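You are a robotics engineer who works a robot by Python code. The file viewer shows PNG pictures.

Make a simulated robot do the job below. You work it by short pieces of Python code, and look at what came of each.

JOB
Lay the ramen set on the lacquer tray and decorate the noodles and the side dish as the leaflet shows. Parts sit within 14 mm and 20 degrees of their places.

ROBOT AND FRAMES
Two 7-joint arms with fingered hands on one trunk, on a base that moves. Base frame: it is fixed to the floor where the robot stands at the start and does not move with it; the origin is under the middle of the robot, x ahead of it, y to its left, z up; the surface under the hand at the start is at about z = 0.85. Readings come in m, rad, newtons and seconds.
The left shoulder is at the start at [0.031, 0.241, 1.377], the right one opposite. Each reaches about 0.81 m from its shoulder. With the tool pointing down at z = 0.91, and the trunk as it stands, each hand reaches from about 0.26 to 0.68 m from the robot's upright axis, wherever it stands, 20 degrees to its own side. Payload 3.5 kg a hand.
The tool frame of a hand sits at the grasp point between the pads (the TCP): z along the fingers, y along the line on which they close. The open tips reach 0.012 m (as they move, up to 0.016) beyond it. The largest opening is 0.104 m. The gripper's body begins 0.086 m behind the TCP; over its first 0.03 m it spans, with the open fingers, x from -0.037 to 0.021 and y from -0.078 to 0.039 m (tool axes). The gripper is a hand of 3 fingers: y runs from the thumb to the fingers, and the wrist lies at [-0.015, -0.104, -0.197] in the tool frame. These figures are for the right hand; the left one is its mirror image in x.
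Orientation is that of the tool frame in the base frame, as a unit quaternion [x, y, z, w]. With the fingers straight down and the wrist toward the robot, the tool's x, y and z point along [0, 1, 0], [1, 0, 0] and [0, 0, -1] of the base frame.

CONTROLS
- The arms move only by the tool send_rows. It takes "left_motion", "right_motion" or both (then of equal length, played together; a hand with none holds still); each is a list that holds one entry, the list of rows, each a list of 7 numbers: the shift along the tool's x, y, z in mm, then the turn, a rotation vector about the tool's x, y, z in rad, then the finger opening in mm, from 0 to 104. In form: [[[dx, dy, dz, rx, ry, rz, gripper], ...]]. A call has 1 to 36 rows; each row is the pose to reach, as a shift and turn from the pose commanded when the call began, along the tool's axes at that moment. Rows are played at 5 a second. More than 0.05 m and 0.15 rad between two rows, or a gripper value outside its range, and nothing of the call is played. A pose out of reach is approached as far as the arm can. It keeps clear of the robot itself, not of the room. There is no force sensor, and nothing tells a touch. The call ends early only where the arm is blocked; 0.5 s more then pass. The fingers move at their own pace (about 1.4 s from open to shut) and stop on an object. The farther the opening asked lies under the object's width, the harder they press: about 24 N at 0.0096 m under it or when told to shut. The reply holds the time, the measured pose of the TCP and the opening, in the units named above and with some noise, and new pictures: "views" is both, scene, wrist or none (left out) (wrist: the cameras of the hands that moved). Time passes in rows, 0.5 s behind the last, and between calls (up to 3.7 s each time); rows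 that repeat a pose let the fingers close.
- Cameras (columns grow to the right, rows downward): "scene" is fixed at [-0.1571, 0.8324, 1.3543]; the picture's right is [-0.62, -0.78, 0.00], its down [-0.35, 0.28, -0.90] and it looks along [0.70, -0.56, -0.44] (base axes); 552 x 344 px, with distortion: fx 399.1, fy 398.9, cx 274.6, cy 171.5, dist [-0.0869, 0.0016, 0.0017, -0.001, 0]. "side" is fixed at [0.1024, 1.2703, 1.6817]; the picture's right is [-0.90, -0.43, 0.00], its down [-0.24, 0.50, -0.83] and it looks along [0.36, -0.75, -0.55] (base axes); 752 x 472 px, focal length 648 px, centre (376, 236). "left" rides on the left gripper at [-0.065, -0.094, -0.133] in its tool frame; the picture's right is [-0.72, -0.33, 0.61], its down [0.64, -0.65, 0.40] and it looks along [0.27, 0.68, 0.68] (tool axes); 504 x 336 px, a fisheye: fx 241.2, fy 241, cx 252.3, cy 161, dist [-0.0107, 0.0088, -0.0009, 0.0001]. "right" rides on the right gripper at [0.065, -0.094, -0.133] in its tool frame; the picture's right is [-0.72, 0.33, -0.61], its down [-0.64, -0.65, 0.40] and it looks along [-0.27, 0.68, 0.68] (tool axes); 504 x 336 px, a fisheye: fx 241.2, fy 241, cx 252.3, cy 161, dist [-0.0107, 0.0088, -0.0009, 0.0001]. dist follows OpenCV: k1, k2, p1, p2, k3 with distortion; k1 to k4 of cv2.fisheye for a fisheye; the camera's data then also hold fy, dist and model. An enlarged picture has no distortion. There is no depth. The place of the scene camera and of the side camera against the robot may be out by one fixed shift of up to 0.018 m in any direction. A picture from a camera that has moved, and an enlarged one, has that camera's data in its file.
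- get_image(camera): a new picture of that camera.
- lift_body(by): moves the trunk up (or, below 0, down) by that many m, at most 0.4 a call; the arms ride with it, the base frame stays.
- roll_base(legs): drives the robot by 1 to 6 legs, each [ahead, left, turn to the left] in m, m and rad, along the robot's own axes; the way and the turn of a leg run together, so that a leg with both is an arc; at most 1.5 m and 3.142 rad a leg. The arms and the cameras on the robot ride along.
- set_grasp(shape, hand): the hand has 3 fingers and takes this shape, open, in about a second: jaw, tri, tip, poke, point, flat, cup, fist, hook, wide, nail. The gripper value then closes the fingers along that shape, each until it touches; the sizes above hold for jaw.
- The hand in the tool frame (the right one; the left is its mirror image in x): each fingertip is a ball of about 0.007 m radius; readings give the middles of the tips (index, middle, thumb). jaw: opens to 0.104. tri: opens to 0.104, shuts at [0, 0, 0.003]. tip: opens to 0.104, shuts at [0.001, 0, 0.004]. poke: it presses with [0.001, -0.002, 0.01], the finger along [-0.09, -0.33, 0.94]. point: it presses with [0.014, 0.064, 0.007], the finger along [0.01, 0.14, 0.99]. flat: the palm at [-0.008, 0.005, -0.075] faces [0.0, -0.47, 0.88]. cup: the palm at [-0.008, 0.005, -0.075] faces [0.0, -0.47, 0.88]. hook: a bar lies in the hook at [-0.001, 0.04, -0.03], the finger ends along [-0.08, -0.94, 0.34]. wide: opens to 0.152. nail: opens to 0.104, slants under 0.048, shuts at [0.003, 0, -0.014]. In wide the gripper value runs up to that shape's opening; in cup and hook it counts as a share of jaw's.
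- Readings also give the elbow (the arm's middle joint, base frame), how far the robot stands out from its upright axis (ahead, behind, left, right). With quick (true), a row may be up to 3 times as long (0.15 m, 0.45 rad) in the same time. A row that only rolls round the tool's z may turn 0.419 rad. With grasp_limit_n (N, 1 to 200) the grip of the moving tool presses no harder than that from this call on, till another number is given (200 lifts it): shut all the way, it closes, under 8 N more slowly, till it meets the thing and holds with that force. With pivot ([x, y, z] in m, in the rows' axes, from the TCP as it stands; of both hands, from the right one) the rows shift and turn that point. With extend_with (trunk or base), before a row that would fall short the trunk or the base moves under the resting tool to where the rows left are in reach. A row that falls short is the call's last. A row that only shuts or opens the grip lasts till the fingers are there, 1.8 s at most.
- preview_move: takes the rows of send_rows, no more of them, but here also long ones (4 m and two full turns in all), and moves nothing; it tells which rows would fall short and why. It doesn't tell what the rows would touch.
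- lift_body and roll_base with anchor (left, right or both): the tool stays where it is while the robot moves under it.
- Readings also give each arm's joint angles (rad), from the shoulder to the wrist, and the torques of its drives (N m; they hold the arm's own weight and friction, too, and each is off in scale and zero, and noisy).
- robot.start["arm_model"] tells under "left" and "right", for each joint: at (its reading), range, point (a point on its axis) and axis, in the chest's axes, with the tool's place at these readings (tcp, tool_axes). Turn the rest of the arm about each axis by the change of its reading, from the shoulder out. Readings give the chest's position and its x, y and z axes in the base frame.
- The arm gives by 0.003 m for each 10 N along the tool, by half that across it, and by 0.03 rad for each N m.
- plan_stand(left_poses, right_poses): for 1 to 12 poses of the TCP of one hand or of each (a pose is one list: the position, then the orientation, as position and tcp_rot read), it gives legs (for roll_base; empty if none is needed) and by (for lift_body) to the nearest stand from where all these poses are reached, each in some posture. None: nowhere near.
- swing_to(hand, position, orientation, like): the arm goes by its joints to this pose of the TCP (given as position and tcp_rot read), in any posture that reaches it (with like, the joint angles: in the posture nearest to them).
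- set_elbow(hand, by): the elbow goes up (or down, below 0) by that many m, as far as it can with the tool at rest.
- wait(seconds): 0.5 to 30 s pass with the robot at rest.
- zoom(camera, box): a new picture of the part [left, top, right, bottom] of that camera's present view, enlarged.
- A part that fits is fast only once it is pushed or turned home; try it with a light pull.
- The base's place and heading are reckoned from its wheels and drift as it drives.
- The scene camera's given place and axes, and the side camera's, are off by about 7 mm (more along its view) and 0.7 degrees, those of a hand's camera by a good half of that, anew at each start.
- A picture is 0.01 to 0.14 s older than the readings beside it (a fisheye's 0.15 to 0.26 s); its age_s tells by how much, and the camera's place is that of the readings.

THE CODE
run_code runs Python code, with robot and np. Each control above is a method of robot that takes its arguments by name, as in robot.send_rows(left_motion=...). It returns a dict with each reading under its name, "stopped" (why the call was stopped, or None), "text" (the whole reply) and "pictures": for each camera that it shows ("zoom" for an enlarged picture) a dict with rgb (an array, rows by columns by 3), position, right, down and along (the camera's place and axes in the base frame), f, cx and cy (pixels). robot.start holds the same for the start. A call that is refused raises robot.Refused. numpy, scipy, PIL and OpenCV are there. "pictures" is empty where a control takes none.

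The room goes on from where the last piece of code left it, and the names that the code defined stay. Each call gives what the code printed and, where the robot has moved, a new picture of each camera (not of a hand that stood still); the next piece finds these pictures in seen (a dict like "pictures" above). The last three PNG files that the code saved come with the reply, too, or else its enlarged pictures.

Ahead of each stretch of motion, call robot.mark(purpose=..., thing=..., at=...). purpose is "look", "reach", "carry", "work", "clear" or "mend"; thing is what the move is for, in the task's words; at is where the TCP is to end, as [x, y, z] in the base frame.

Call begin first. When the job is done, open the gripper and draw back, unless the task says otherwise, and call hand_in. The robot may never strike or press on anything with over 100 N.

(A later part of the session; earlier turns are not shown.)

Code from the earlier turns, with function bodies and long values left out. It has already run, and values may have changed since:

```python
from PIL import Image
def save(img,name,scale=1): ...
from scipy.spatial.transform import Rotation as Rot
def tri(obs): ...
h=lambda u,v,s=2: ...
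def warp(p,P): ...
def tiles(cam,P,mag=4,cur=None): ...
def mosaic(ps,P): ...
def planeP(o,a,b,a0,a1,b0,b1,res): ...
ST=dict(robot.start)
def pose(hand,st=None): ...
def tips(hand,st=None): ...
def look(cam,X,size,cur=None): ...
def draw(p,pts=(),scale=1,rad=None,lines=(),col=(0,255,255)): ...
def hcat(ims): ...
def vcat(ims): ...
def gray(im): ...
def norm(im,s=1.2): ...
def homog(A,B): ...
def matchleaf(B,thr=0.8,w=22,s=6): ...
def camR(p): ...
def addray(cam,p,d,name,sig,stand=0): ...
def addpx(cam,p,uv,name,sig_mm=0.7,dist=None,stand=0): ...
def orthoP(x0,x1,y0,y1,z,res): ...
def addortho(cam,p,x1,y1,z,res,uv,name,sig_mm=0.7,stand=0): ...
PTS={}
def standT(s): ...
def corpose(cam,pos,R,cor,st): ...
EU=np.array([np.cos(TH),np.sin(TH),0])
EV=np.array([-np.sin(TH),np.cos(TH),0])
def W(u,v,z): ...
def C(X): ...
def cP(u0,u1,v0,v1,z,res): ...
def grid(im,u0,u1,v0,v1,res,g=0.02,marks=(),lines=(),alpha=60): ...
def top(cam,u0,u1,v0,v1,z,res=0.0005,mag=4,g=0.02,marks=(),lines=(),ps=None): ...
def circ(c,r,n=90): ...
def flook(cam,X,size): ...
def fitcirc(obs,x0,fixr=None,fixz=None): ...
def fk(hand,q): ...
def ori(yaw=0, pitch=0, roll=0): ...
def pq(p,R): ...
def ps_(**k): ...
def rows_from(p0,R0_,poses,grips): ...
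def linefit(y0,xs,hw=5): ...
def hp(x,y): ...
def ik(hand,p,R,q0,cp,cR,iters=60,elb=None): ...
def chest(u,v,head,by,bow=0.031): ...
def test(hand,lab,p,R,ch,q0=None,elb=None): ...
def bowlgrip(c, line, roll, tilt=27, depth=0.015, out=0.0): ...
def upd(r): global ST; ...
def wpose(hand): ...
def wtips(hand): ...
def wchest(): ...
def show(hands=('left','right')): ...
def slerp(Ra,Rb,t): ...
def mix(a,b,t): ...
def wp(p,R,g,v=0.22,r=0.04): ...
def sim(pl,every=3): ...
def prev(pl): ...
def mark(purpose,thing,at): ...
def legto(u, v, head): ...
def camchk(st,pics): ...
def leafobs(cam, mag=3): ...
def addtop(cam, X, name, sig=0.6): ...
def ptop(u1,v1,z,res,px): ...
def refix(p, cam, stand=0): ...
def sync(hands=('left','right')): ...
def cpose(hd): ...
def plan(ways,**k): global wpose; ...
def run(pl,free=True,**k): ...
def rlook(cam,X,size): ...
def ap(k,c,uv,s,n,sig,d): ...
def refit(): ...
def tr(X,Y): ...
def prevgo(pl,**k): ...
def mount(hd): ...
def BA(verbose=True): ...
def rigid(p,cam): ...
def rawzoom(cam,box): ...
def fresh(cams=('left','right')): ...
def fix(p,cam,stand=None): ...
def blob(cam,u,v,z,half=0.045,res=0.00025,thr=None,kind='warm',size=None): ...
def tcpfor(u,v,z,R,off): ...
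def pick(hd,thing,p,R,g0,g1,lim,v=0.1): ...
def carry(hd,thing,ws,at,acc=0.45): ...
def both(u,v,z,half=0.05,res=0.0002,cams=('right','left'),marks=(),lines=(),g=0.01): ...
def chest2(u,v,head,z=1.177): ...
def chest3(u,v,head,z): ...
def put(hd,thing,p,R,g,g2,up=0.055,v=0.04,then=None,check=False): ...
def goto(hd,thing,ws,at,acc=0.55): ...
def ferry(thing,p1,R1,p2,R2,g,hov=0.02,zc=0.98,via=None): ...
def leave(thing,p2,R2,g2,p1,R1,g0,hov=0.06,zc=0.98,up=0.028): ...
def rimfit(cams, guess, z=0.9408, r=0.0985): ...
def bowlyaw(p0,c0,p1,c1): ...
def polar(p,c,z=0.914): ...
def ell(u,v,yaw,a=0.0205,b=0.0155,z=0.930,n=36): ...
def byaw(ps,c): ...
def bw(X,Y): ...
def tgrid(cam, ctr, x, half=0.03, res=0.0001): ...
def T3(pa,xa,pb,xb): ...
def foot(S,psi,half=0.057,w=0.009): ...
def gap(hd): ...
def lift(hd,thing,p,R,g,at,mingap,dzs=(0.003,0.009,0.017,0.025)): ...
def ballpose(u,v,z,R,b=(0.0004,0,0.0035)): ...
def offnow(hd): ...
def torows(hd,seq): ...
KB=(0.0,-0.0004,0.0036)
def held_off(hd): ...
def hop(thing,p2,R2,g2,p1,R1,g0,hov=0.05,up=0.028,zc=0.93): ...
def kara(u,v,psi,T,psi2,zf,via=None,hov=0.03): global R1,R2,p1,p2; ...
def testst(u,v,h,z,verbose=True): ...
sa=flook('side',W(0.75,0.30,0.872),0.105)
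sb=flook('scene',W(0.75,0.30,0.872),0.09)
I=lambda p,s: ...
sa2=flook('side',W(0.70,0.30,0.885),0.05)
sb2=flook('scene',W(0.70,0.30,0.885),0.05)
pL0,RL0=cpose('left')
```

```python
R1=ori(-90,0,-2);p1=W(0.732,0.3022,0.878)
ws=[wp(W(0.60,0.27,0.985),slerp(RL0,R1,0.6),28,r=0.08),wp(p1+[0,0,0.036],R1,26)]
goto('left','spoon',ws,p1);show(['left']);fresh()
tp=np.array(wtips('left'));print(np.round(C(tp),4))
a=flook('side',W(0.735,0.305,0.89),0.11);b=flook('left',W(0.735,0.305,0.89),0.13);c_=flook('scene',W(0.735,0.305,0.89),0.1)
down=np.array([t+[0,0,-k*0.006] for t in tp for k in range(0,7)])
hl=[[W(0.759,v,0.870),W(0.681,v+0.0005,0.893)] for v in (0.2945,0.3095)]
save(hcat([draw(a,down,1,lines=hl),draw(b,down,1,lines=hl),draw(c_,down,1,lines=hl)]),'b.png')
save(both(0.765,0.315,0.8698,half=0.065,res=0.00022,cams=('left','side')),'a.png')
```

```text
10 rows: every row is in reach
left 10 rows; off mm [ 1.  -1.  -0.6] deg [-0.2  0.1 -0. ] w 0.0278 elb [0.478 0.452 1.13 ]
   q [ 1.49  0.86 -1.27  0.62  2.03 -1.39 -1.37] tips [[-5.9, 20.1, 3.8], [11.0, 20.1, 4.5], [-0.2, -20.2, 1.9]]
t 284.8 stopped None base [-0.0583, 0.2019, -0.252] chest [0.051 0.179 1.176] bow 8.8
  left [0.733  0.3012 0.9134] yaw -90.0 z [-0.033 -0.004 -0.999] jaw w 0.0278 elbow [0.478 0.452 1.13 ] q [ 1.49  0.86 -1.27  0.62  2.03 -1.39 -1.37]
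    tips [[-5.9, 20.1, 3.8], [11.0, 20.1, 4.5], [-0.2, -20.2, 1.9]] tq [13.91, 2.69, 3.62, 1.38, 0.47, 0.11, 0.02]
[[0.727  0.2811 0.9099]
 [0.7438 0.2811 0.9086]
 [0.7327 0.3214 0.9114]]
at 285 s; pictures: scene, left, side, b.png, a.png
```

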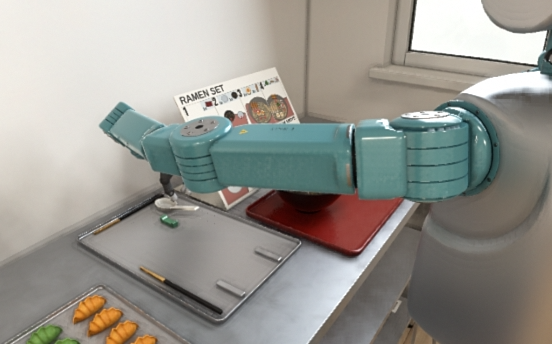

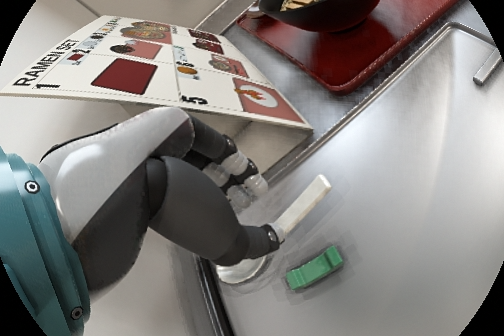

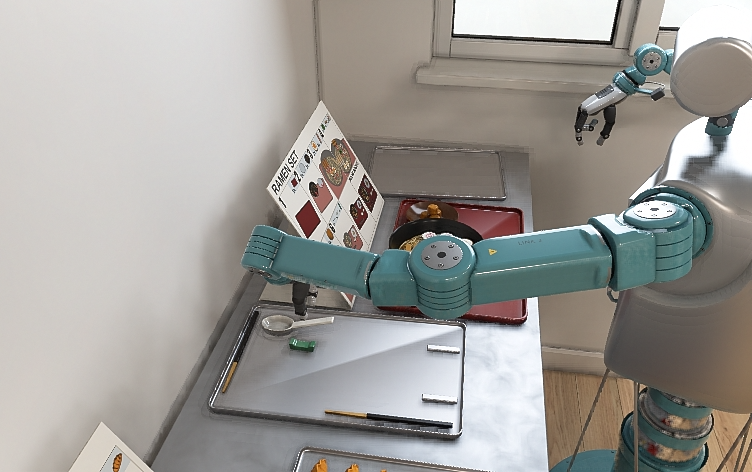

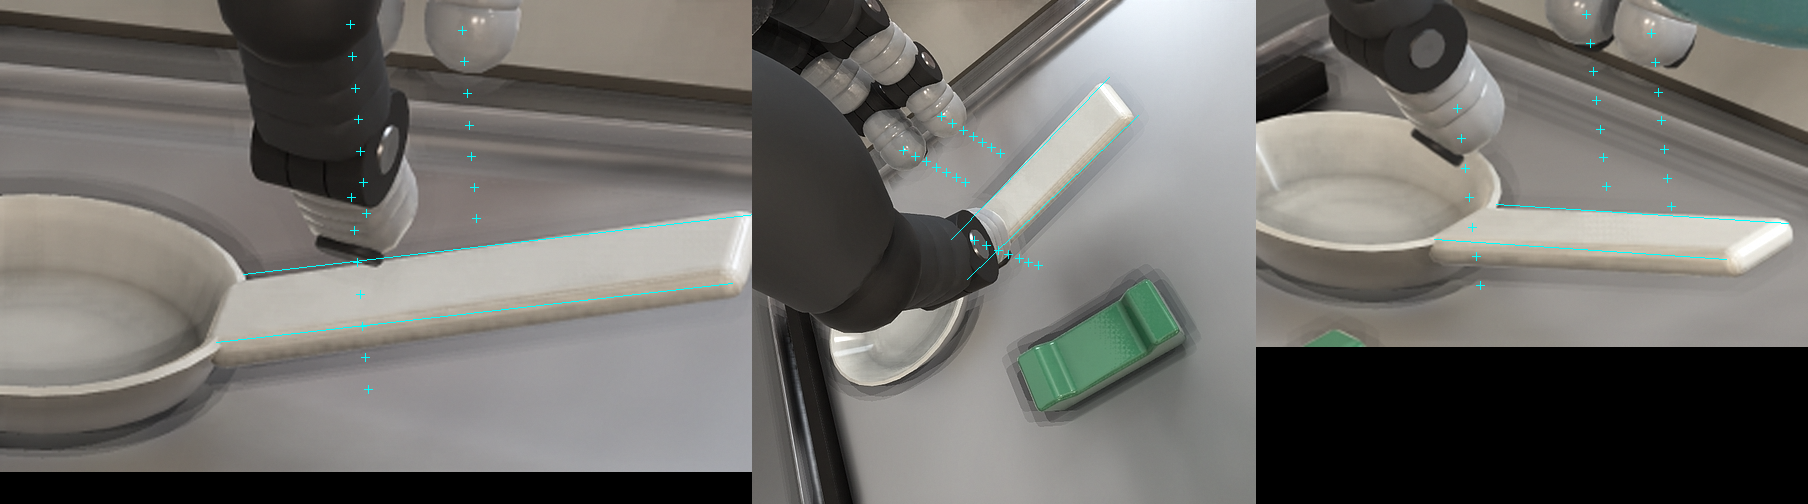

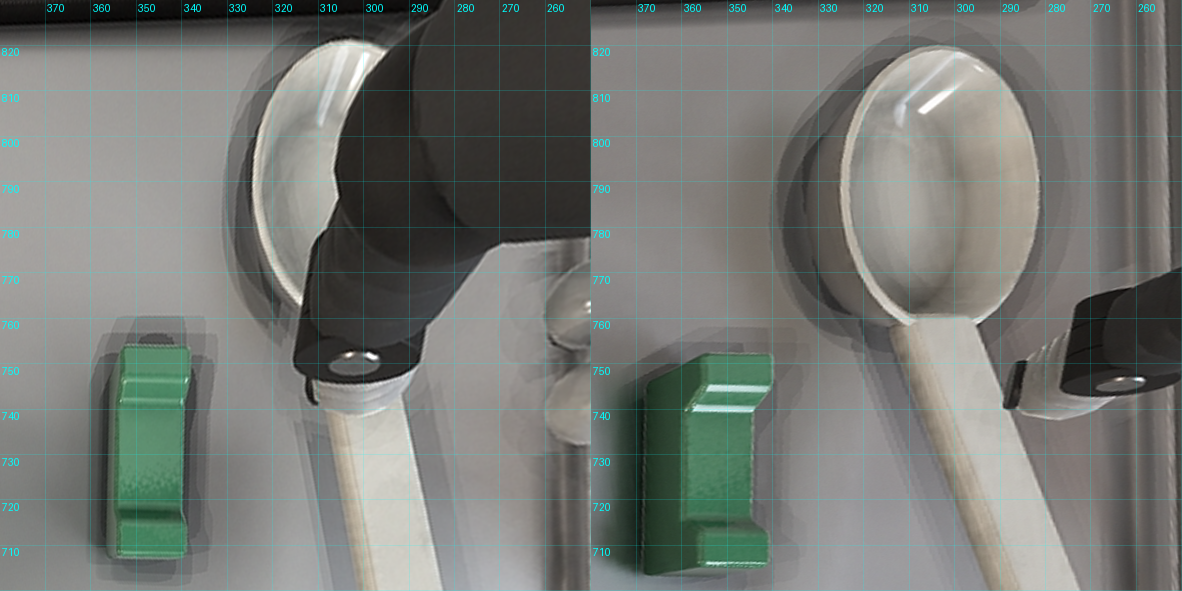

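```python
p1=W(0.7322,0.3022,0.8778)
pick('left','spoon',p1,R1,25,0,6);show(['left']);print(np.round(C(np.array(wtips('left'))),4))
fresh(['left']);X=W(0.745,0.303,0.875);im0=hcat([flook('side',X,0.12)['rgb'],flook('left',X,0.14)['rgb']])
t_=np.array(ST['left_fingertips'])*1e3
if t_[:2,1].mean()-t_[2,1]>23:
    lift('left','spoon',p1,R1,0,W(0.42,-0.12,0.878),22,dzs=(0.003,0.009,0.017));show(['left'])
fresh(['left']);X=X+[0,0,0.017]
save(vcat([im0,hcat([flook('side',X,0.12)['rgb'],flook('left',X,0.14)['rgb']])]),'b.png')
```

```text
left 5 rows; off mm [-1.  -1.1  0.2] deg [-0.1  0.4 -0.3] w 0.011 elb [0.479 0.445 1.116]
   tips [[-5.6, 10.9, 4.4], [10.3, 11.9, 4.2], [0.1, -16.0, 2.6]]
t 287.0 stopped None base [-0.0583, 0.2019, -0.252] chest [0.051 0.179 1.176] bow 8.8
  left [0.7312 0.3011 0.878 ] yaw -89.7 z [-0.029 -0.002 -1.   ] jaw w 0.011 elbow [0.479 0.445 1.116] q [ 1.42  0.83 -1.25  0.57  2.03 -1.35 -1.43]
    tips [[-5.6, 10.9, 4.4], [10.3, 11.9, 4.2], [0.1, -16.0, 2.6]] tq [13.48, 3.03, 3.85, 1.24, 0.58, -0.04, 0.0]
[[0.7255 0.2902 0.8738]
 [0.7414 0.2892 0.8735]
 [0.7311 0.3171 0.8754]]
left 3 rows; off mm [-1.4 -1.2  1.9] deg [-0.1  0.4 -0.3] w 0.0092 elb [0.475 0.451 1.124]
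   tips [[-5.6, 10.9, 4.4], [10.9, 11.5, 5.2], [0.1, -16.0, 2.6]]
t 288.0 stopped None base [-0.0583, 0.2019, -0.252] chest [0.051 0.179 1.176] bow 8.8
  left [0.7308 0.301  0.8967] yaw -89.7 z [-0.029 -0.002 -1.   ] jaw w 0.0092 elbow [0.475 0.451 1.124] q [ 1.44  0.86 -1.24  0.62  2.02 -1.36 -1.39]
    tips [[-5.6, 10.9, 4.4], [10.9, 11.5, 5.2], [0.1, -16.0, 2.6]] tq [13.68, 2.59, 4.19, 1.35, 0.57, -0.07, 0.03]
at 288 s; pictures: scene, left, side, b.png
```

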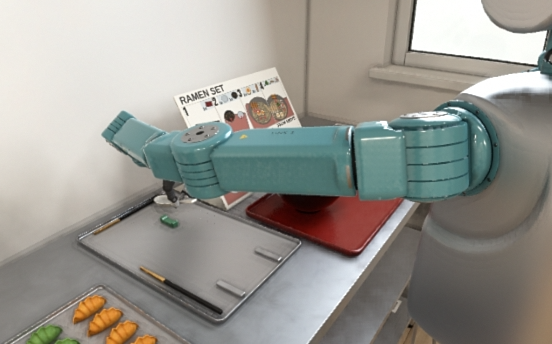

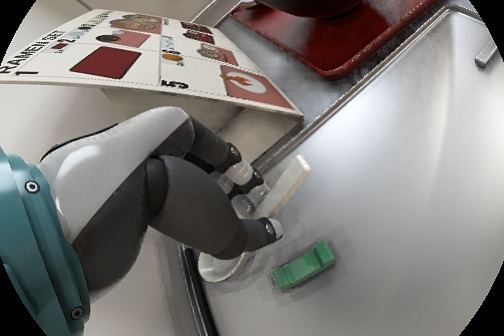

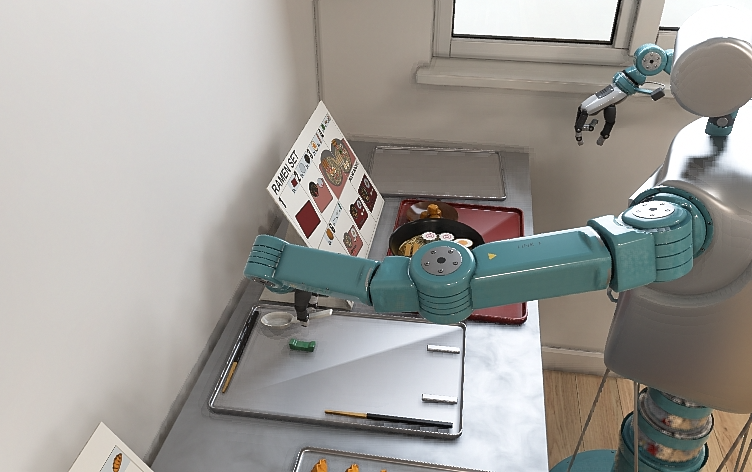

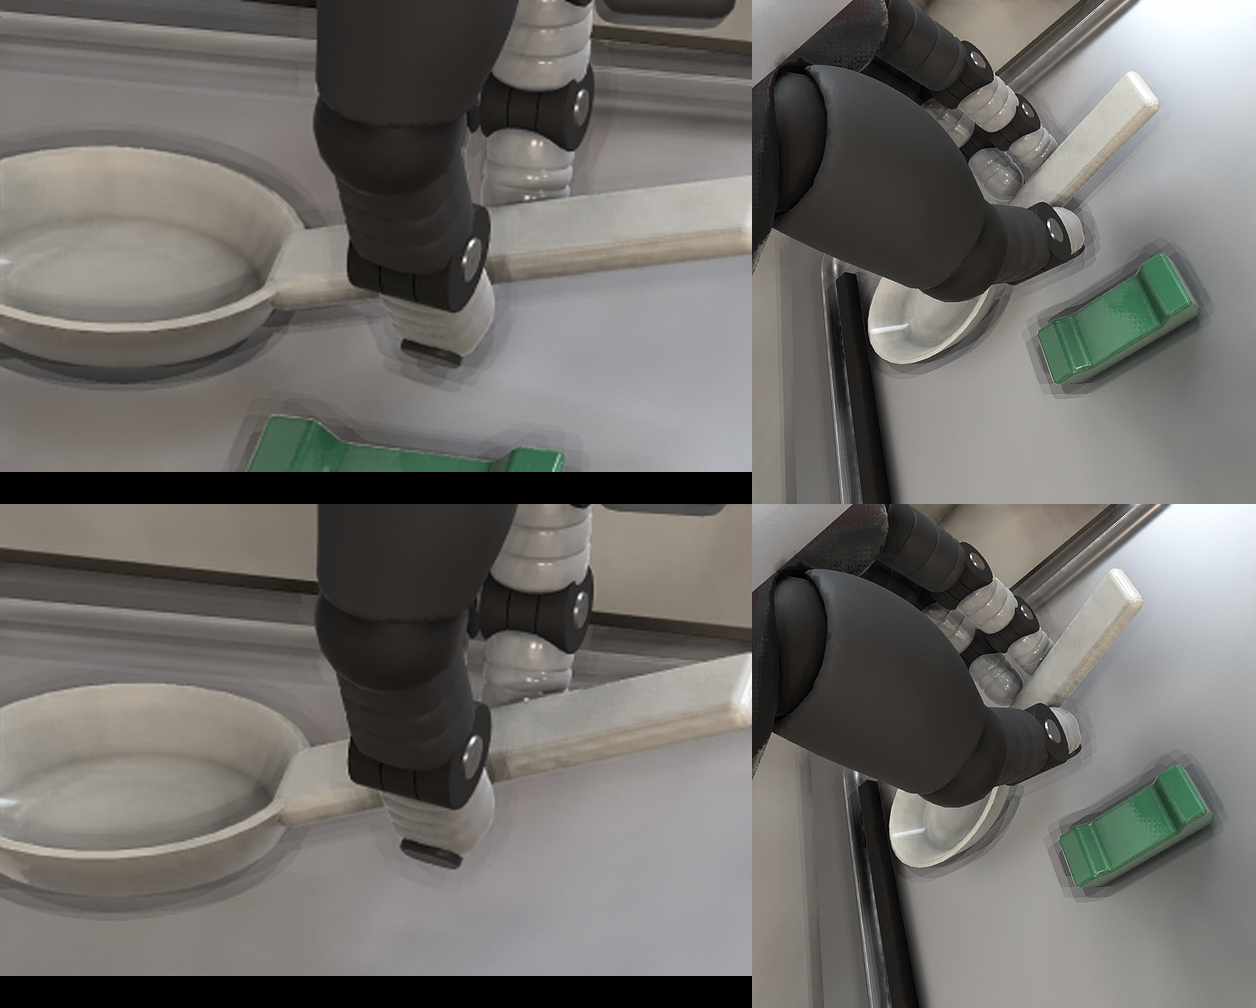

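```python
R2=ori(0,0,-2);p2=W(0.4215,-0.1215,0.878)
ws=[wp(W(0.715,0.305,0.925),R1,0,v=0.12,r=0.02),wp(W(0.47,0.31,0.93),ori(-52,0,-2),0,v=0.2,r=0.08),wp(W(0.345,0.19,0.93),ori(-25,0,-2),0,v=0.2,r=0.06),wp(W(0.345,0.0,0.93),ori(-6,0,-2),0,v=0.2,r=0.06),wp(W(0.41,-0.115,0.925),R2,0,v=0.18,r=0.02),wp(p2+[0,0,0.025],R2,0,v=0.08)]
pl_=plan({'left':ws},acc=0.4);prev(pl_);sim(pl_,3)
def clear_bowl(pl,hd,pts):
    best=(9,None)
    for i,(p,R,g) in enumerate(pl[hd]):
        for q in pts:
            X=C(p+R@(np.array(q)*1e-3));r=np.hypot(X[0]-0.5088,X[1]-0.0932);zz=min(X[2],0.941)
            d=np.hypot(r-np.interp(zz,[0.854,0.865,0.89,0.912,0.941],[0.045,0.05,0.07,0.084,0.0985]),X[2]-zz) if r>np.interp(zz,[0.854,0.865,0.89,0.912,0.941],[0.045,0.05,0.07,0.084,0.0985]) else X[2]-0.941
            if d<best[0]:best=(round(d,3),i,q)
    return best
HAND=[(x,y,z) for x in(-24,0,28) for y,z in((30,-10),(46,-35),(45,-60),(40,-86),(40,-116),(-40,-30),(-68,-70),(-78,-100))]
print(clear_bowl(pl_,'left',HAND+[(90,0,15),(60,22,15),(60,-22,15),(-52,8,-15),(-52,-8,-15)]))
```

```text
23 rows: left hand would fall short: row 9, 10, 11, 12, 13, 14, 15, 16, 17, 18, 19, 20, 21 (row 9: joint 4 at its end (1 is at the shoulder); short by 0.02 m and 0.052 rad; another posture of the arm reaches the last pose; with extend_with the robot looks for a place from which the rows are in reach)
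left 2 [0.677 0.306 0.926] g0 err 0.000 0.00 q [ 1.39  1.18 -1.25  1.26  2.   -1.17 -0.99] elb [0.44 0.54 1.13] wr [0.69 0.41 1.12]
left 5 [0.561 0.308 0.928] g0 err 0.000 0.00 q [ 1.31  1.58 -1.32  2.03  1.68 -0.79 -0.25] elb [0.36 0.63 1.17] wr [0.54 0.41 1.12]
left 8 [0.45  0.283 0.93 ] g0 err 0.016 0.04 q [ 1.4   1.67 -1.49  2.51  1.04 -0.86  0.72] elb [0.34 0.64 1.18] wr [0.42 0.38 1.12]
left 11 [0.366 0.205 0.93 ] g0 err 0.063 0.13 q [ 1.85  0.84 -1.92  2.51  0.9  -1.46  1.79] elb [0.48 0.44 1.19] wr [0.35 0.21 1.13]
left 14 [0.345 0.094 0.93 ] g0 err 0.000 0.00 q [ 1.82  0.33 -1.85  2.47  0.98 -1.81  2.41] elb [0.48 0.29 1.19] wr [0.25 0.14 1.13]
left 17 [ 0.358 -0.017  0.929] g0 err 0.000 0.00 q [ 1.78  0.05 -1.78  1.96  1.06 -1.79  2.34] elb [0.44 0.21 1.18] wr [0.26 0.01 1.13]
left 20 [ 0.406 -0.107  0.924] g0 err 0.000 0.00 q [ 1.75 -0.14 -1.78  1.41  1.06 -1.66  2.11] elb [0.41 0.17 1.18] wr [ 0.3  -0.08  1.12]
left 22 [ 0.422 -0.122  0.903] g0 err 0.000 0.00 q [ 1.71 -0.18 -1.81  1.28  1.03 -1.6   2.06] elb [0.4  0.16 1.16] wr [ 0.32 -0.1   1.1 ]
(np.float64(0.027), 14, (28, 46, -35))
at 288 s; pictures: scene, side
```

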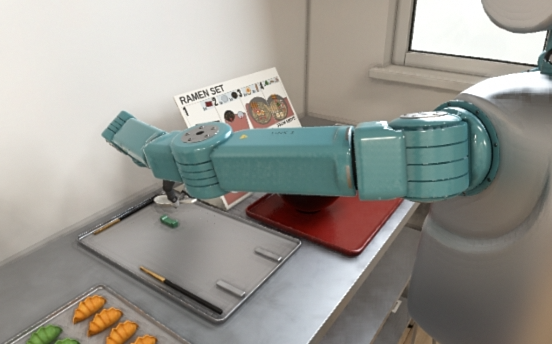

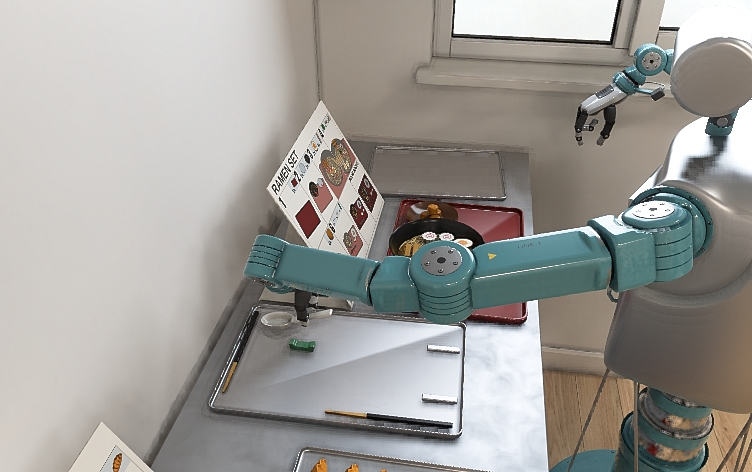

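```python
def inhand(hd,ctr,size,n=400):
    pT,RT=wpose(hd);return flook(hd,pT+RT@np.array(ctr),size)
im0=inhand('left',[0.0,0,0.0],0.16)['rgb']
ws=[wp(W(0.72,0.305,0.925),R1,0,v=0.12,r=0.02),wp(W(0.59,0.29,0.965),ori(-75,0,-2),0,v=0.2)]
carry('left','spoon',ws,p2,acc=0.4);show(['left']);fresh(['left'])
save(hcat([im0,inhand('left',[0.0,0,0.0],0.16)['rgb']]),'b.png')
```

```text
7 rows: every row is in reach
left 7 rows; off mm [0.3 0.7 0.7] deg [-0.1  0.2  0.2] w 0.0092 elb [0.391 0.596 1.161]
t 289.9 stopped None base [-0.0583, 0.2019, -0.252] chest [0.05  0.179 1.178] bow 8.7
  left [0.5903 0.2907 0.9657] yaw -75.2 z [-0.03 -0.01 -1.  ] jaw w 0.0092 elbow [0.391 0.596 1.161] q [ 1.42  1.44 -1.28  1.84  1.84 -1.   -0.48]
    tips [[-5.6, 10.9, 4.4], [10.9, 11.5, 5.2], [0.1, -16.0, 2.6]] tq [7.8, 2.63, 6.79, 0.47, 0.36, 0.42, -0.01]
at 290 s; pictures: scene, left, side, b.png
```

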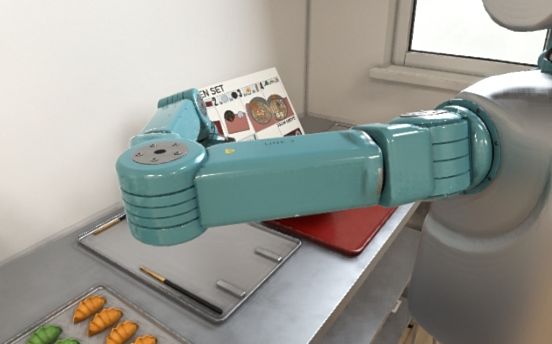

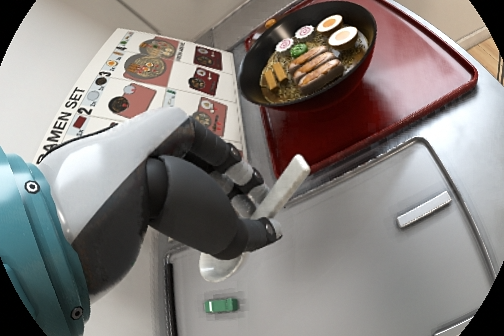

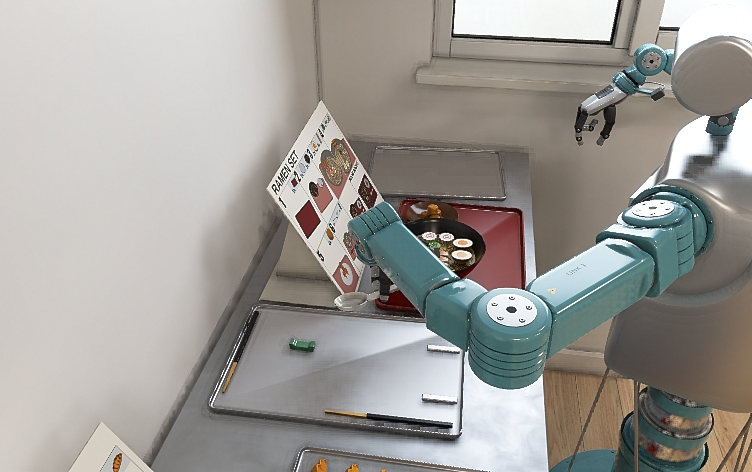

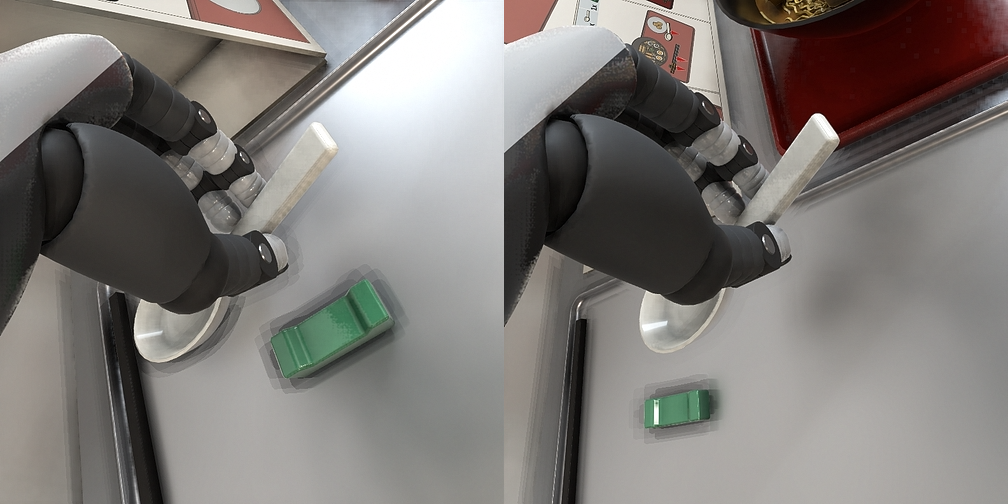

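```python
ws=[wp(W(0.455,0.14,1.005),ori(-48,0,-2),0,v=0.22,r=0.08),wp(W(0.405,-0.085,0.995),ori(-8,0,-2),0,v=0.2,r=0.05),wp(p2+[0,0,0.025],R2,0,v=0.12)]
pl_=plan({'left':ws},acc=0.4);ok=prev(pl_);sim(pl_,3)
SP=[(92,0,22),(75,0,32),(45,0,30),(60,22,15),(60,-22,15),(-52,8,-15),(-52,-8,-15)]
cb=clear_bowl(pl_,'left',HAND+SP);print(cb)
if ok and cb[0]>0.015:
    mark('carry','spoon',p2);r=run(pl_)
show(['left']);fresh()
save(hcat([flook('left',W(0.42,-0.10,0.88),0.25)['rgb'],flook('right',W(0.42,-0.10,0.88),0.25)['rgb'],flook('side',W(0.42,-0.10,0.88),0.25)['rgb']]),'b.png')
```

```text
17 rows: every row is in reach
left 2 [0.545 0.24  0.979] g0 err 0.000 0.00 q [ 1.46  1.42 -1.29  2.11  1.54 -0.97  0.08] elb [0.4  0.59 1.16] wr [0.52 0.34 1.18]
left 5 [0.469 0.146 0.999] g0 err 0.000 0.00 q [ 1.55  1.08 -1.29  2.38  1.09 -1.32  1.  ] elb [0.46 0.51 1.15] wr [0.42 0.24 1.2 ]
left 8 [0.432 0.037 1.   ] g0 err 0.000 0.00 q [ 1.61  0.52 -1.38  2.2   0.92 -1.74  1.57] elb [0.49 0.35 1.15] wr [0.35 0.11 1.2 ]
left 11 [ 0.41  -0.068  0.989] g0 err 0.000 0.00 q [ 1.62  0.06 -1.44  1.72  0.85 -1.9   1.84] elb [0.44 0.22 1.15] wr [ 0.31 -0.03  1.19]
left 14 [ 0.417 -0.111  0.931] g0 err 0.000 0.00 q [ 1.54 -0.1  -1.52  1.4   0.76 -1.82  1.91] elb [0.41 0.18 1.12] wr [ 0.31 -0.08  1.13]
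left 16 [ 0.422 -0.122  0.903] g0 err 0.000 0.00 q [ 1.5  -0.16 -1.56  1.28  0.73 -1.76  1.92] elb [0.4  0.17 1.11] wr [ 0.32 -0.1   1.1 ]
(np.float64(0.022), 10, (75, 0, 32))
left 17 rows; off mm [ 0.4 -0.3  1.7] deg [-0.1  0.   0.1] w 0.0 elb [0.4   0.168 1.131]
t 293.8 stopped None base [-0.0583, 0.2019, -0.252] chest [0.05  0.18  1.177] bow 8.7
  left [ 0.4219 -0.1218  0.9047] yaw -0.1 z [ 0.001 -0.034 -0.999] jaw w 0.0 elbow [0.4   0.168 1.131] q [ 1.59 -0.16 -1.66  1.28  0.86 -1.7   1.98]
    tips [[-5.6, 4.5, 4.2], [11.4, 3.7, 4.0], [0.0, -5.7, 1.8]] tq [13.34, -0.88, 5.49, 1.13, -0.68, -0.06, 0.05]
at 294 s; pictures: scene, left, side, b.png
```

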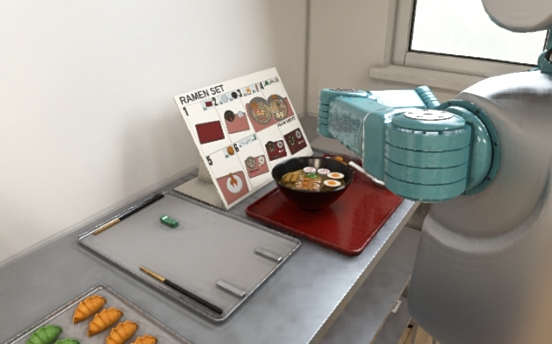

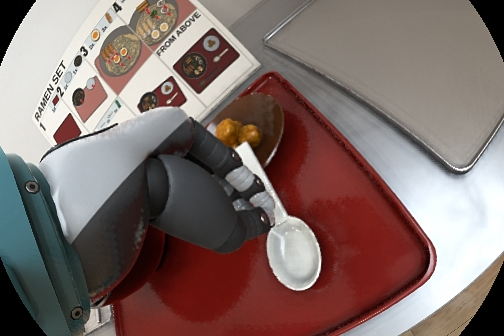

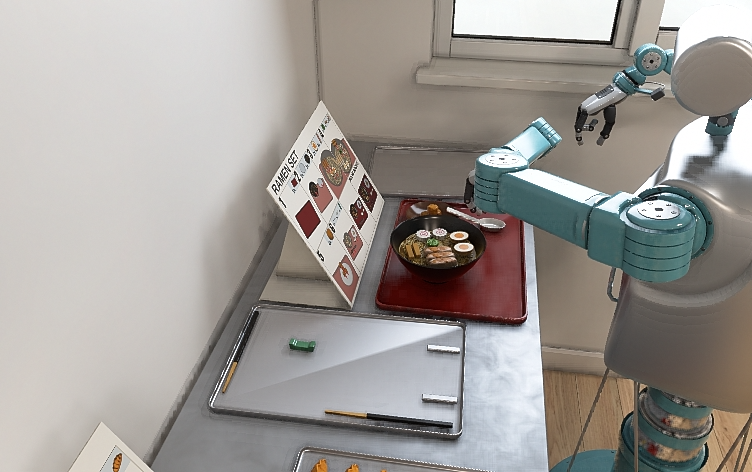

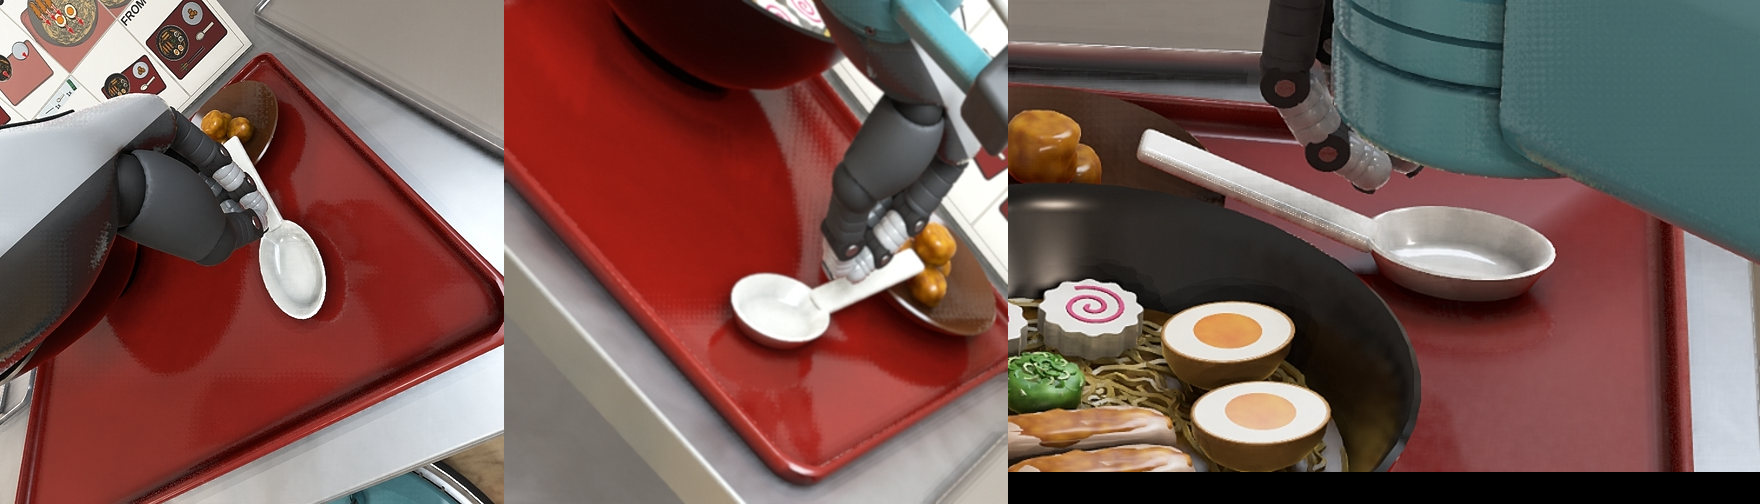

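```python
ps=flook('side',W(0.505,0.09,0.93),0.27);pc=flook('scene',W(0.505,0.09,0.93),0.27);print(rimfit([ps],[0.508,0.093]),rimfit([pc],[0.508,0.093]))
save(both(0.5085,0.09,0.921,half=0.095,res=0.0003,cams=('side','scene'),marks=[(0.4922,0.0357),(0.5288,0.0387),(0.569,0.0955),(0.553,0.0915)]),'c.png')
save(both(0.46,-0.12,0.8698,half=0.125,res=0.0004,cams=('left','right','side'),g=0.02),'a.png')
save(hcat([flook('left',W(0.52,-0.12,0.885),0.12)['rgb'],flook('right',W(0.50,-0.12,0.885),0.14)['rgb'],flook('side',W(0.50,-0.12,0.885),0.14)['rgb']]),'b.png')
```

```text
(array([0.50763192, 0.08330948]), 31, np.float64(0.69)) (array([0.50725671, 0.09332283]), 13, np.float64(1.79))
at 294 s; pictures: c.png, a.png, b.png
```

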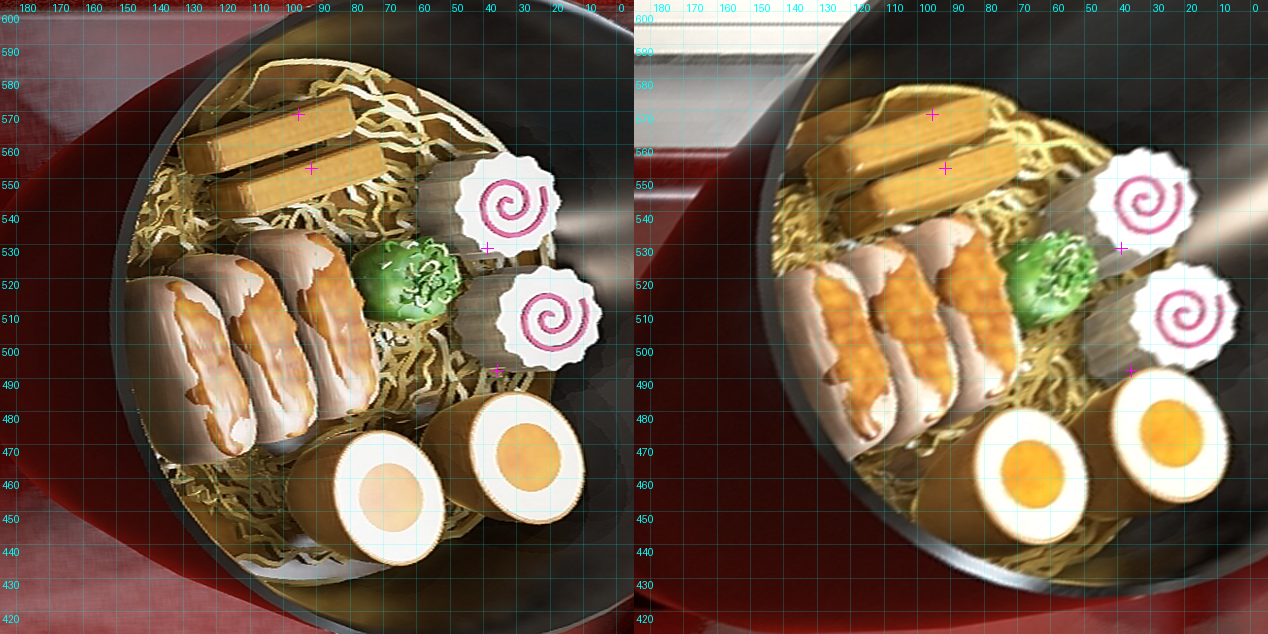

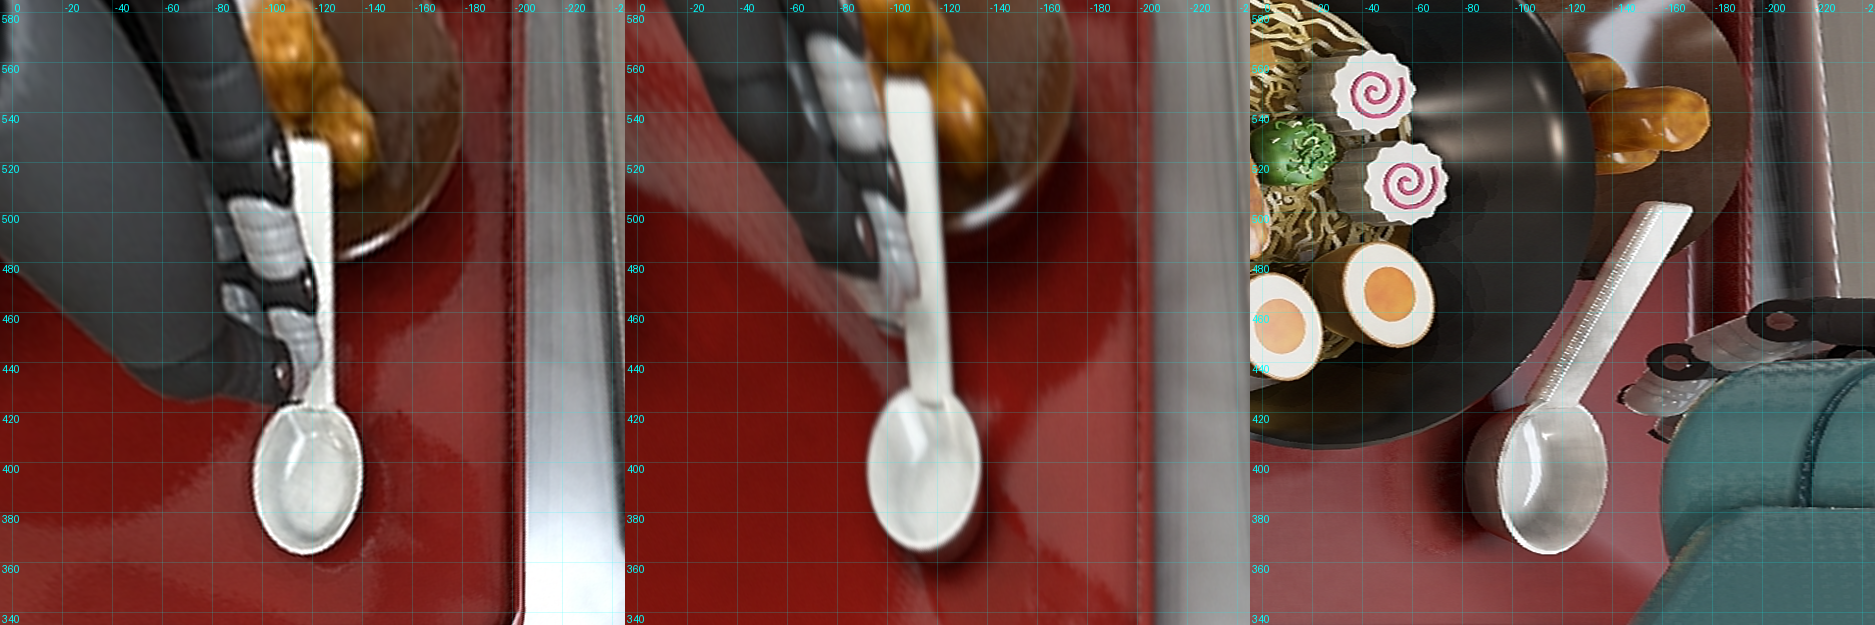

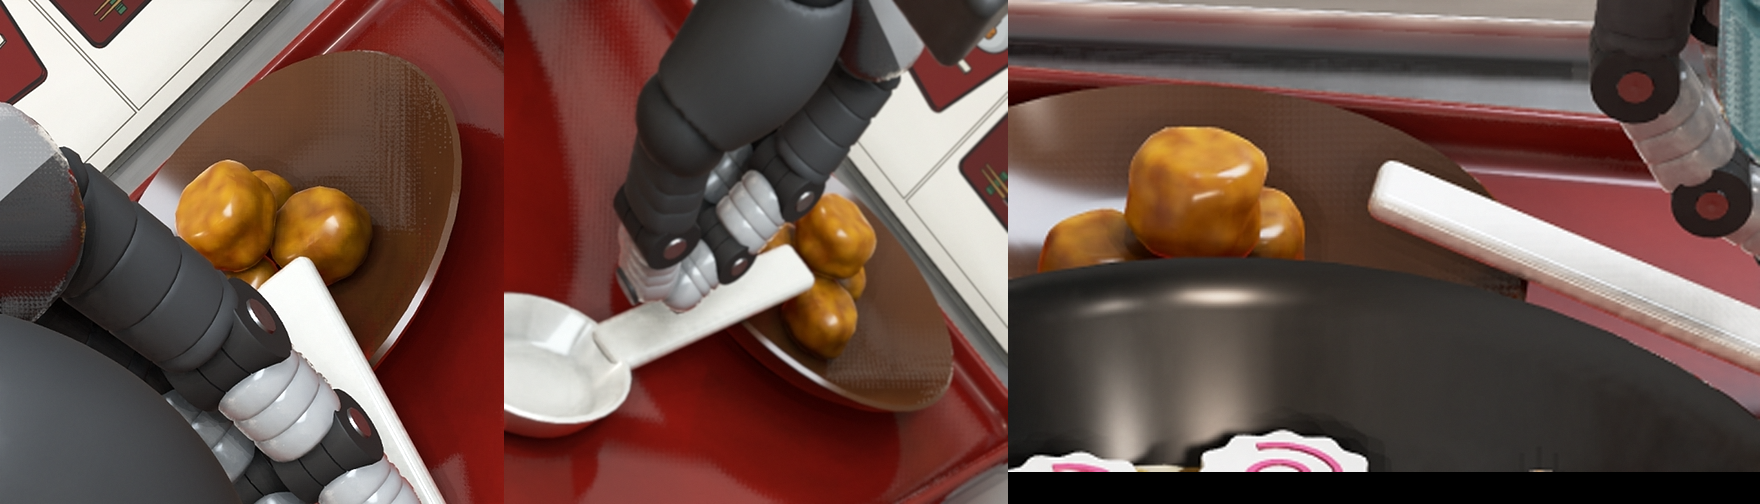

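```python
for g0 in ([0.5076,0.083],[0.508,0.081]):print(rimfit([ps],g0),rimfit([pc],g0),rimfit([ps,pc],g0))
c=rimfit([ps],[0.5078,0.082])[0];print(byaw(ps,c))
save(hcat([draw(ps,circ(W(c[0],c[1],0.9408),0.0985),1),draw(pc,circ(W(c[0],c[1],0.9408),0.0985),1)]),'b.png')
def rimpinch(c,bear,roll=0,tilt=27,depth=0.011):
    # left hand, thumb outside, at the given bearing from the bowl's centre
    R=ori(bear-180,tilt,0);rad=np.cos(np.radians(bear))*EU+np.sin(np.radians(bear))*EV
    return W(c[0],c[1],0.9408)+rad*0.0968+R[:,2]*depth,R@Rot.from_euler('y',np.radians(roll)).as_matrix()
qL=np.array(ST['left_joint angles']);cp_,cR_=wchest();print(np.round(C(ik('left',*wpose('left'),qL,cp_,cR_)[3][1]),3))
for bear in (190,175,160,130,110):
  for roll in (0,-20,20):
    o=[]
    for b_,cc in ((bear,c),(bear-19,[0.5055,0.091])):
        q,ep,er,P=ik('left',*rimpinch(cc,b_,roll),qL,cp_,cR_,iters=150);o.append('err %.3f %.2f q %s wr %s'%(ep,er,np.round(q,1),np.round(cR_.T@(P[5]-cp_),2)))
    print(bear,roll,' | '.join(o))
```

```text
(array([0.50779936, 0.08001277]), 39, np.float64(0.63)) (array([0.50899894, 0.07925833]), 35, np.float64(0.51)) (array([0.50820417, 0.07956779]), 74, np.float64(0.76))
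(array([0.50792015, 0.07995939]), 39, np.float64(0.59)) (array([0.50904402, 0.07927789]), 37, np.float64(0.42)) (array([0.50834137, 0.07954242]), 76, np.float64(0.64))
[[15.6, 0.0, 0.0, 19.5], [13.1, 0.0, -1.0, 20.5], [12.2, 0.0, 1.0, 18.0]]
[0.188 0.378 1.174]
190 0 err 0.000 0.00 q [ 2.  -0.1 -2.2  2.   1.2 -2.   2.8] wr [ 0.24 -0.02 -0.08] | err 0.000 0.00 q [ 2.   0.1 -2.3  2.4  0.8 -2.   2.8] wr [ 0.19  0.07 -0.09]
190 -20 err 0.009 0.03 q [ 1.9  0.  -2.2  2.3  0.8 -2.   3. ] wr [ 0.22  0.04 -0.09] | err 0.012 0.02 q [ 1.8  0.3 -2.3  2.5  0.2 -2.   2.8] wr [ 0.19  0.12 -0.11]
190 20 err 0.000 0.00 q [ 2.  -0.3 -2.2  1.7  1.4 -2.   2.5] wr [ 0.29 -0.07 -0.08] | err 0.000 0.00 q [ 2.  -0.1 -2.2  2.2  1.2 -2.   2.6] wr [ 0.22  0.   -0.09]
175 0 err 0.000 0.00 q [ 1.9  0.  -2.2  2.3  0.9 -2.   2.8] wr [ 0.21  0.04 -0.09] | err 0.020 0.03 q [ 1.7  0.4 -2.2  2.5  0.2 -2.   2.3] wr [ 0.2   0.12 -0.1 ]
175 -20 err 0.000 0.00 q [ 1.9  0.2 -2.3  2.5  0.4 -2.   2.9] wr [ 0.19  0.1  -0.11] | err 0.035 0.02 q [ 1.7  0.8 -2.4  2.5 -0.3 -1.5  2.4] wr [ 0.21  0.2  -0.13]
175 20 err 0.000 0.00 q [ 2.  -0.1 -2.2  2.   1.2 -2.   2.6] wr [ 0.24 -0.02 -0.09] | err 0.000 0.00 q [ 2.   0.  -2.3  2.4  0.9 -2.   2.6] wr [ 0.19  0.07 -0.1 ]
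160 0 err 0.002 0.00 q [ 1.9  0.3 -2.3  2.5  0.4 -2.   2.5] wr [ 0.19  0.11 -0.09] | err 0.043 0.01 q [ 1.8  0.8 -2.4  2.5 -0.2 -1.5  2. ] wr [ 0.22  0.2  -0.11]
160 -20 err 0.026 0.01 q [ 1.8  0.6 -2.4  2.5 -0.1 -1.7  2.5] wr [ 0.21  0.17 -0.12] | err 0.016 0.03 q [ 1.6  1.3 -2.2  2.5 -0.4 -0.8  2.1] wr [ 0.22  0.28 -0.11]
160 20 err 0.000 0.00 q [ 2.  -0.  -2.3  2.3  1.  -2.   2.5] wr [ 0.21  0.04 -0.09] | err 0.019 0.03 q [ 1.9  0.3 -2.4  2.5  0.3 -2.   2.2] wr [ 0.19  0.13 -0.11]
130 0 err 0.024 0.03 q [ 1.7  1.2 -2.2  2.5 -0.2 -1.   1.7] wr [ 0.23  0.26 -0.1 ] | err 0.000 0.00 q [ 1.9  1.5 -2.3  2.4  0.  -0.3  1.3] wr [ 0.25  0.34 -0.08]
130 -20 err 0.000 0.00 q [ 1.6  1.4 -2.1  2.4 -0.3 -0.5  1.9] wr [ 0.24  0.31 -0.1 ] | err 0.000 0.00 q [ 2.2  1.4 -2.5  2.2  0.1  0.2  1.4] wr [ 0.3   0.38 -0.09]
130 20 err 0.030 0.02 q [ 1.9  0.5 -2.5  2.5  0.  -1.7  2. ] wr [ 0.21  0.17 -0.11] | err 0.016 0.02 q [ 2.   1.2 -2.6  2.5 -0.4 -0.9  1.6] wr [ 0.23  0.29 -0.1 ]
110 0 err 0.000 0.00 q [ 1.9  1.4 -2.2  2.4 -0.  -0.3  1.3] wr [ 0.26  0.33 -0.08] | err 0.000 0.00 q [ 2.2  1.3 -2.5  2.1 -0.1  0.3  1.4] wr [ 0.32  0.39 -0.07]
110 -20 err 0.000 0.00 q [ 2.1  1.3 -2.5  2.1  0.3  0.2  1.3] wr [ 0.31  0.38 -0.09] | err 0.000 0.00 q [ 2.1  1.1 -2.5  1.8  0.1  0.7  1.4] wr [ 0.39  0.42 -0.08]
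110 20 err 0.010 0.01 q [ 1.9  1.2 -2.4  2.5 -0.3 -0.9  1.5] wr [ 0.23  0.28 -0.1 ] | err 0.000 0.00 q [ 2.   1.5 -2.4  2.3 -0.3 -0.2  1.2] wr [ 0.27  0.36 -0.08]
at 294 s; pictures: b.png
```

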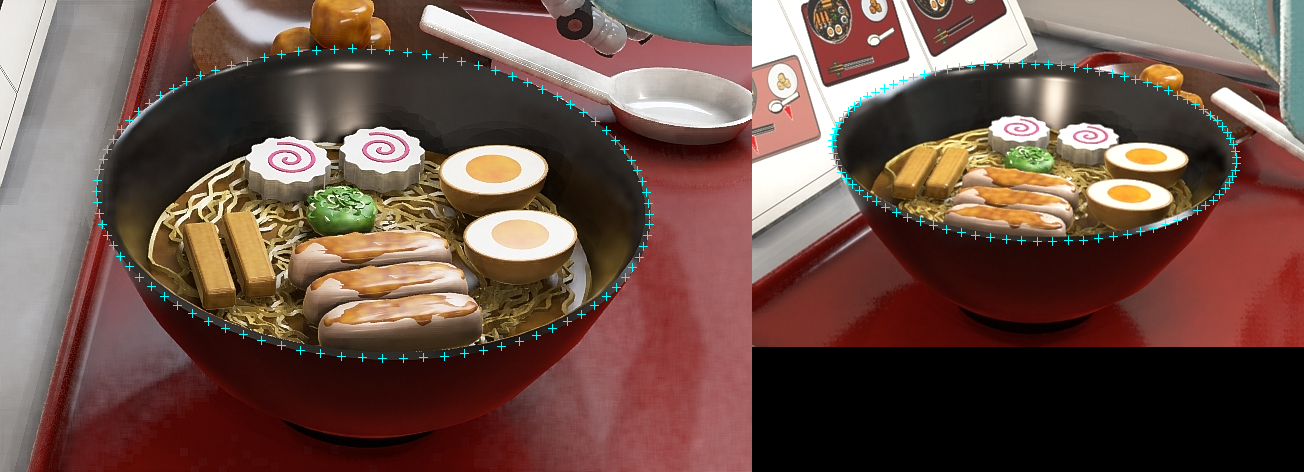

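```python
B1=np.array([0.508,0.0798]);GL=rimpinch(B1,110,-8)
zt=ori(110-180,27,0)[:,2];pre=GL[0]-zt*0.033
pL0,RL0=cpose('left');pR0,RR0=cpose('right')
RS1=ori(85,0,0);pS1=ballpose(0.4418,-0.121,0.8722,RS1,KB)
ways={'left':[wp(pL0+[0,0,0.06],RL0,8,v=0.13,r=0.03),wp(W(0.45,-0.03,1.01),ori(-22,3,-3),20,r=0.06),wp(W(0.495,0.14,1.0),ori(-58,17,-6),24,r=0.05),wp(pre-zt*0.012,GL[1],24,v=0.18,r=0.01),wp(pre,GL[1],24,v=0.08)],
 'right':[wp(pR0+W(0.01,0,0),slerp(RR0,RS1,0.05),30),wp(W(0.24,-0.29,1.0),slerp(RR0,RS1,0.35),28),wp(W(0.38,-0.17,0.975),slerp(RR0,RS1,0.8),26),wp(pS1+[0,0,0.055],RS1,26),wp(pS1+[0,0,0.04],RS1,26)]}
pl_=plan(ways);ok=prev(pl_);sim(pl_,3)
```

```text
15 rows: every row is in reach
left 2 [ 0.425 -0.11   0.967] g9 err 0.000 0.00 q [ 1.7  -0.09 -1.58  1.4   0.93 -1.77  1.93] elb [0.42 0.18 1.17] wr [ 0.32 -0.08  1.16]
left 5 [ 0.452 -0.021  1.005] g19 err 0.000 0.00 q [ 1.77  0.37 -1.55  1.98  0.91 -1.63  1.71] elb [0.48 0.3  1.19] wr [0.36 0.05 1.19]
left 8 [0.478 0.074 1.004] g22 err 0.000 0.00 q [ 1.72  0.91 -1.57  2.34  0.78 -1.21  1.36] elb [0.48 0.47 1.17] wr [0.4  0.2  1.17]
left 11 [0.486 0.155 0.99 ] g24 err 0.000 0.00 q [ 1.65  1.41 -1.65  2.4   0.91 -0.56  0.78] elb [0.4  0.59 1.17] wr [0.44 0.32 1.14]
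left 14 [0.471 0.18  0.96 ] g24 err 0.000 0.00 q [ 1.56  1.54 -1.78  2.35  1.19 -0.19  0.26] elb [0.37 0.62 1.16] wr [0.45 0.36 1.09]
right 2 [ 0.189 -0.321  1.   ] g30 err 0.000 0.00 q [ 1.74  1.57 -1.51  2.01  1.86 -1.04 -0.43] elb [-0.18 -0.31  1.18] wr [ 0.09 -0.37  1.2 ]
right 5 [ 0.249 -0.281  0.998] g28 err 0.000 0.00 q [ 1.73  1.3  -1.51  1.86  2.   -1.12 -0.71] elb [-0.1  -0.34  1.18] wr [ 0.18 -0.36  1.19]
right 8 [ 0.326 -0.217  0.985] g27 err 0.000 0.00 q [ 1.7   0.95 -1.51  1.66  2.05 -1.17 -0.9 ] elb [ 0.   -0.34  1.17] wr [ 0.28 -0.31  1.18]
right 11 [ 0.401 -0.153  0.96 ] g26 err 0.000 0.00 q [ 1.65  0.56 -1.51  1.31  2.1  -1.29 -1.17] elb [ 0.11 -0.29  1.16] wr [ 0.39 -0.26  1.16]
right 14 [ 0.442 -0.121  0.916] g26 err 0.000 0.00 q [ 1.59  0.3  -1.52  0.97  2.1  -1.37 -1.42] elb [ 0.17 -0.24  1.14] wr [ 0.45 -0.23  1.11]
at 294 s; pictures: scene, side
```

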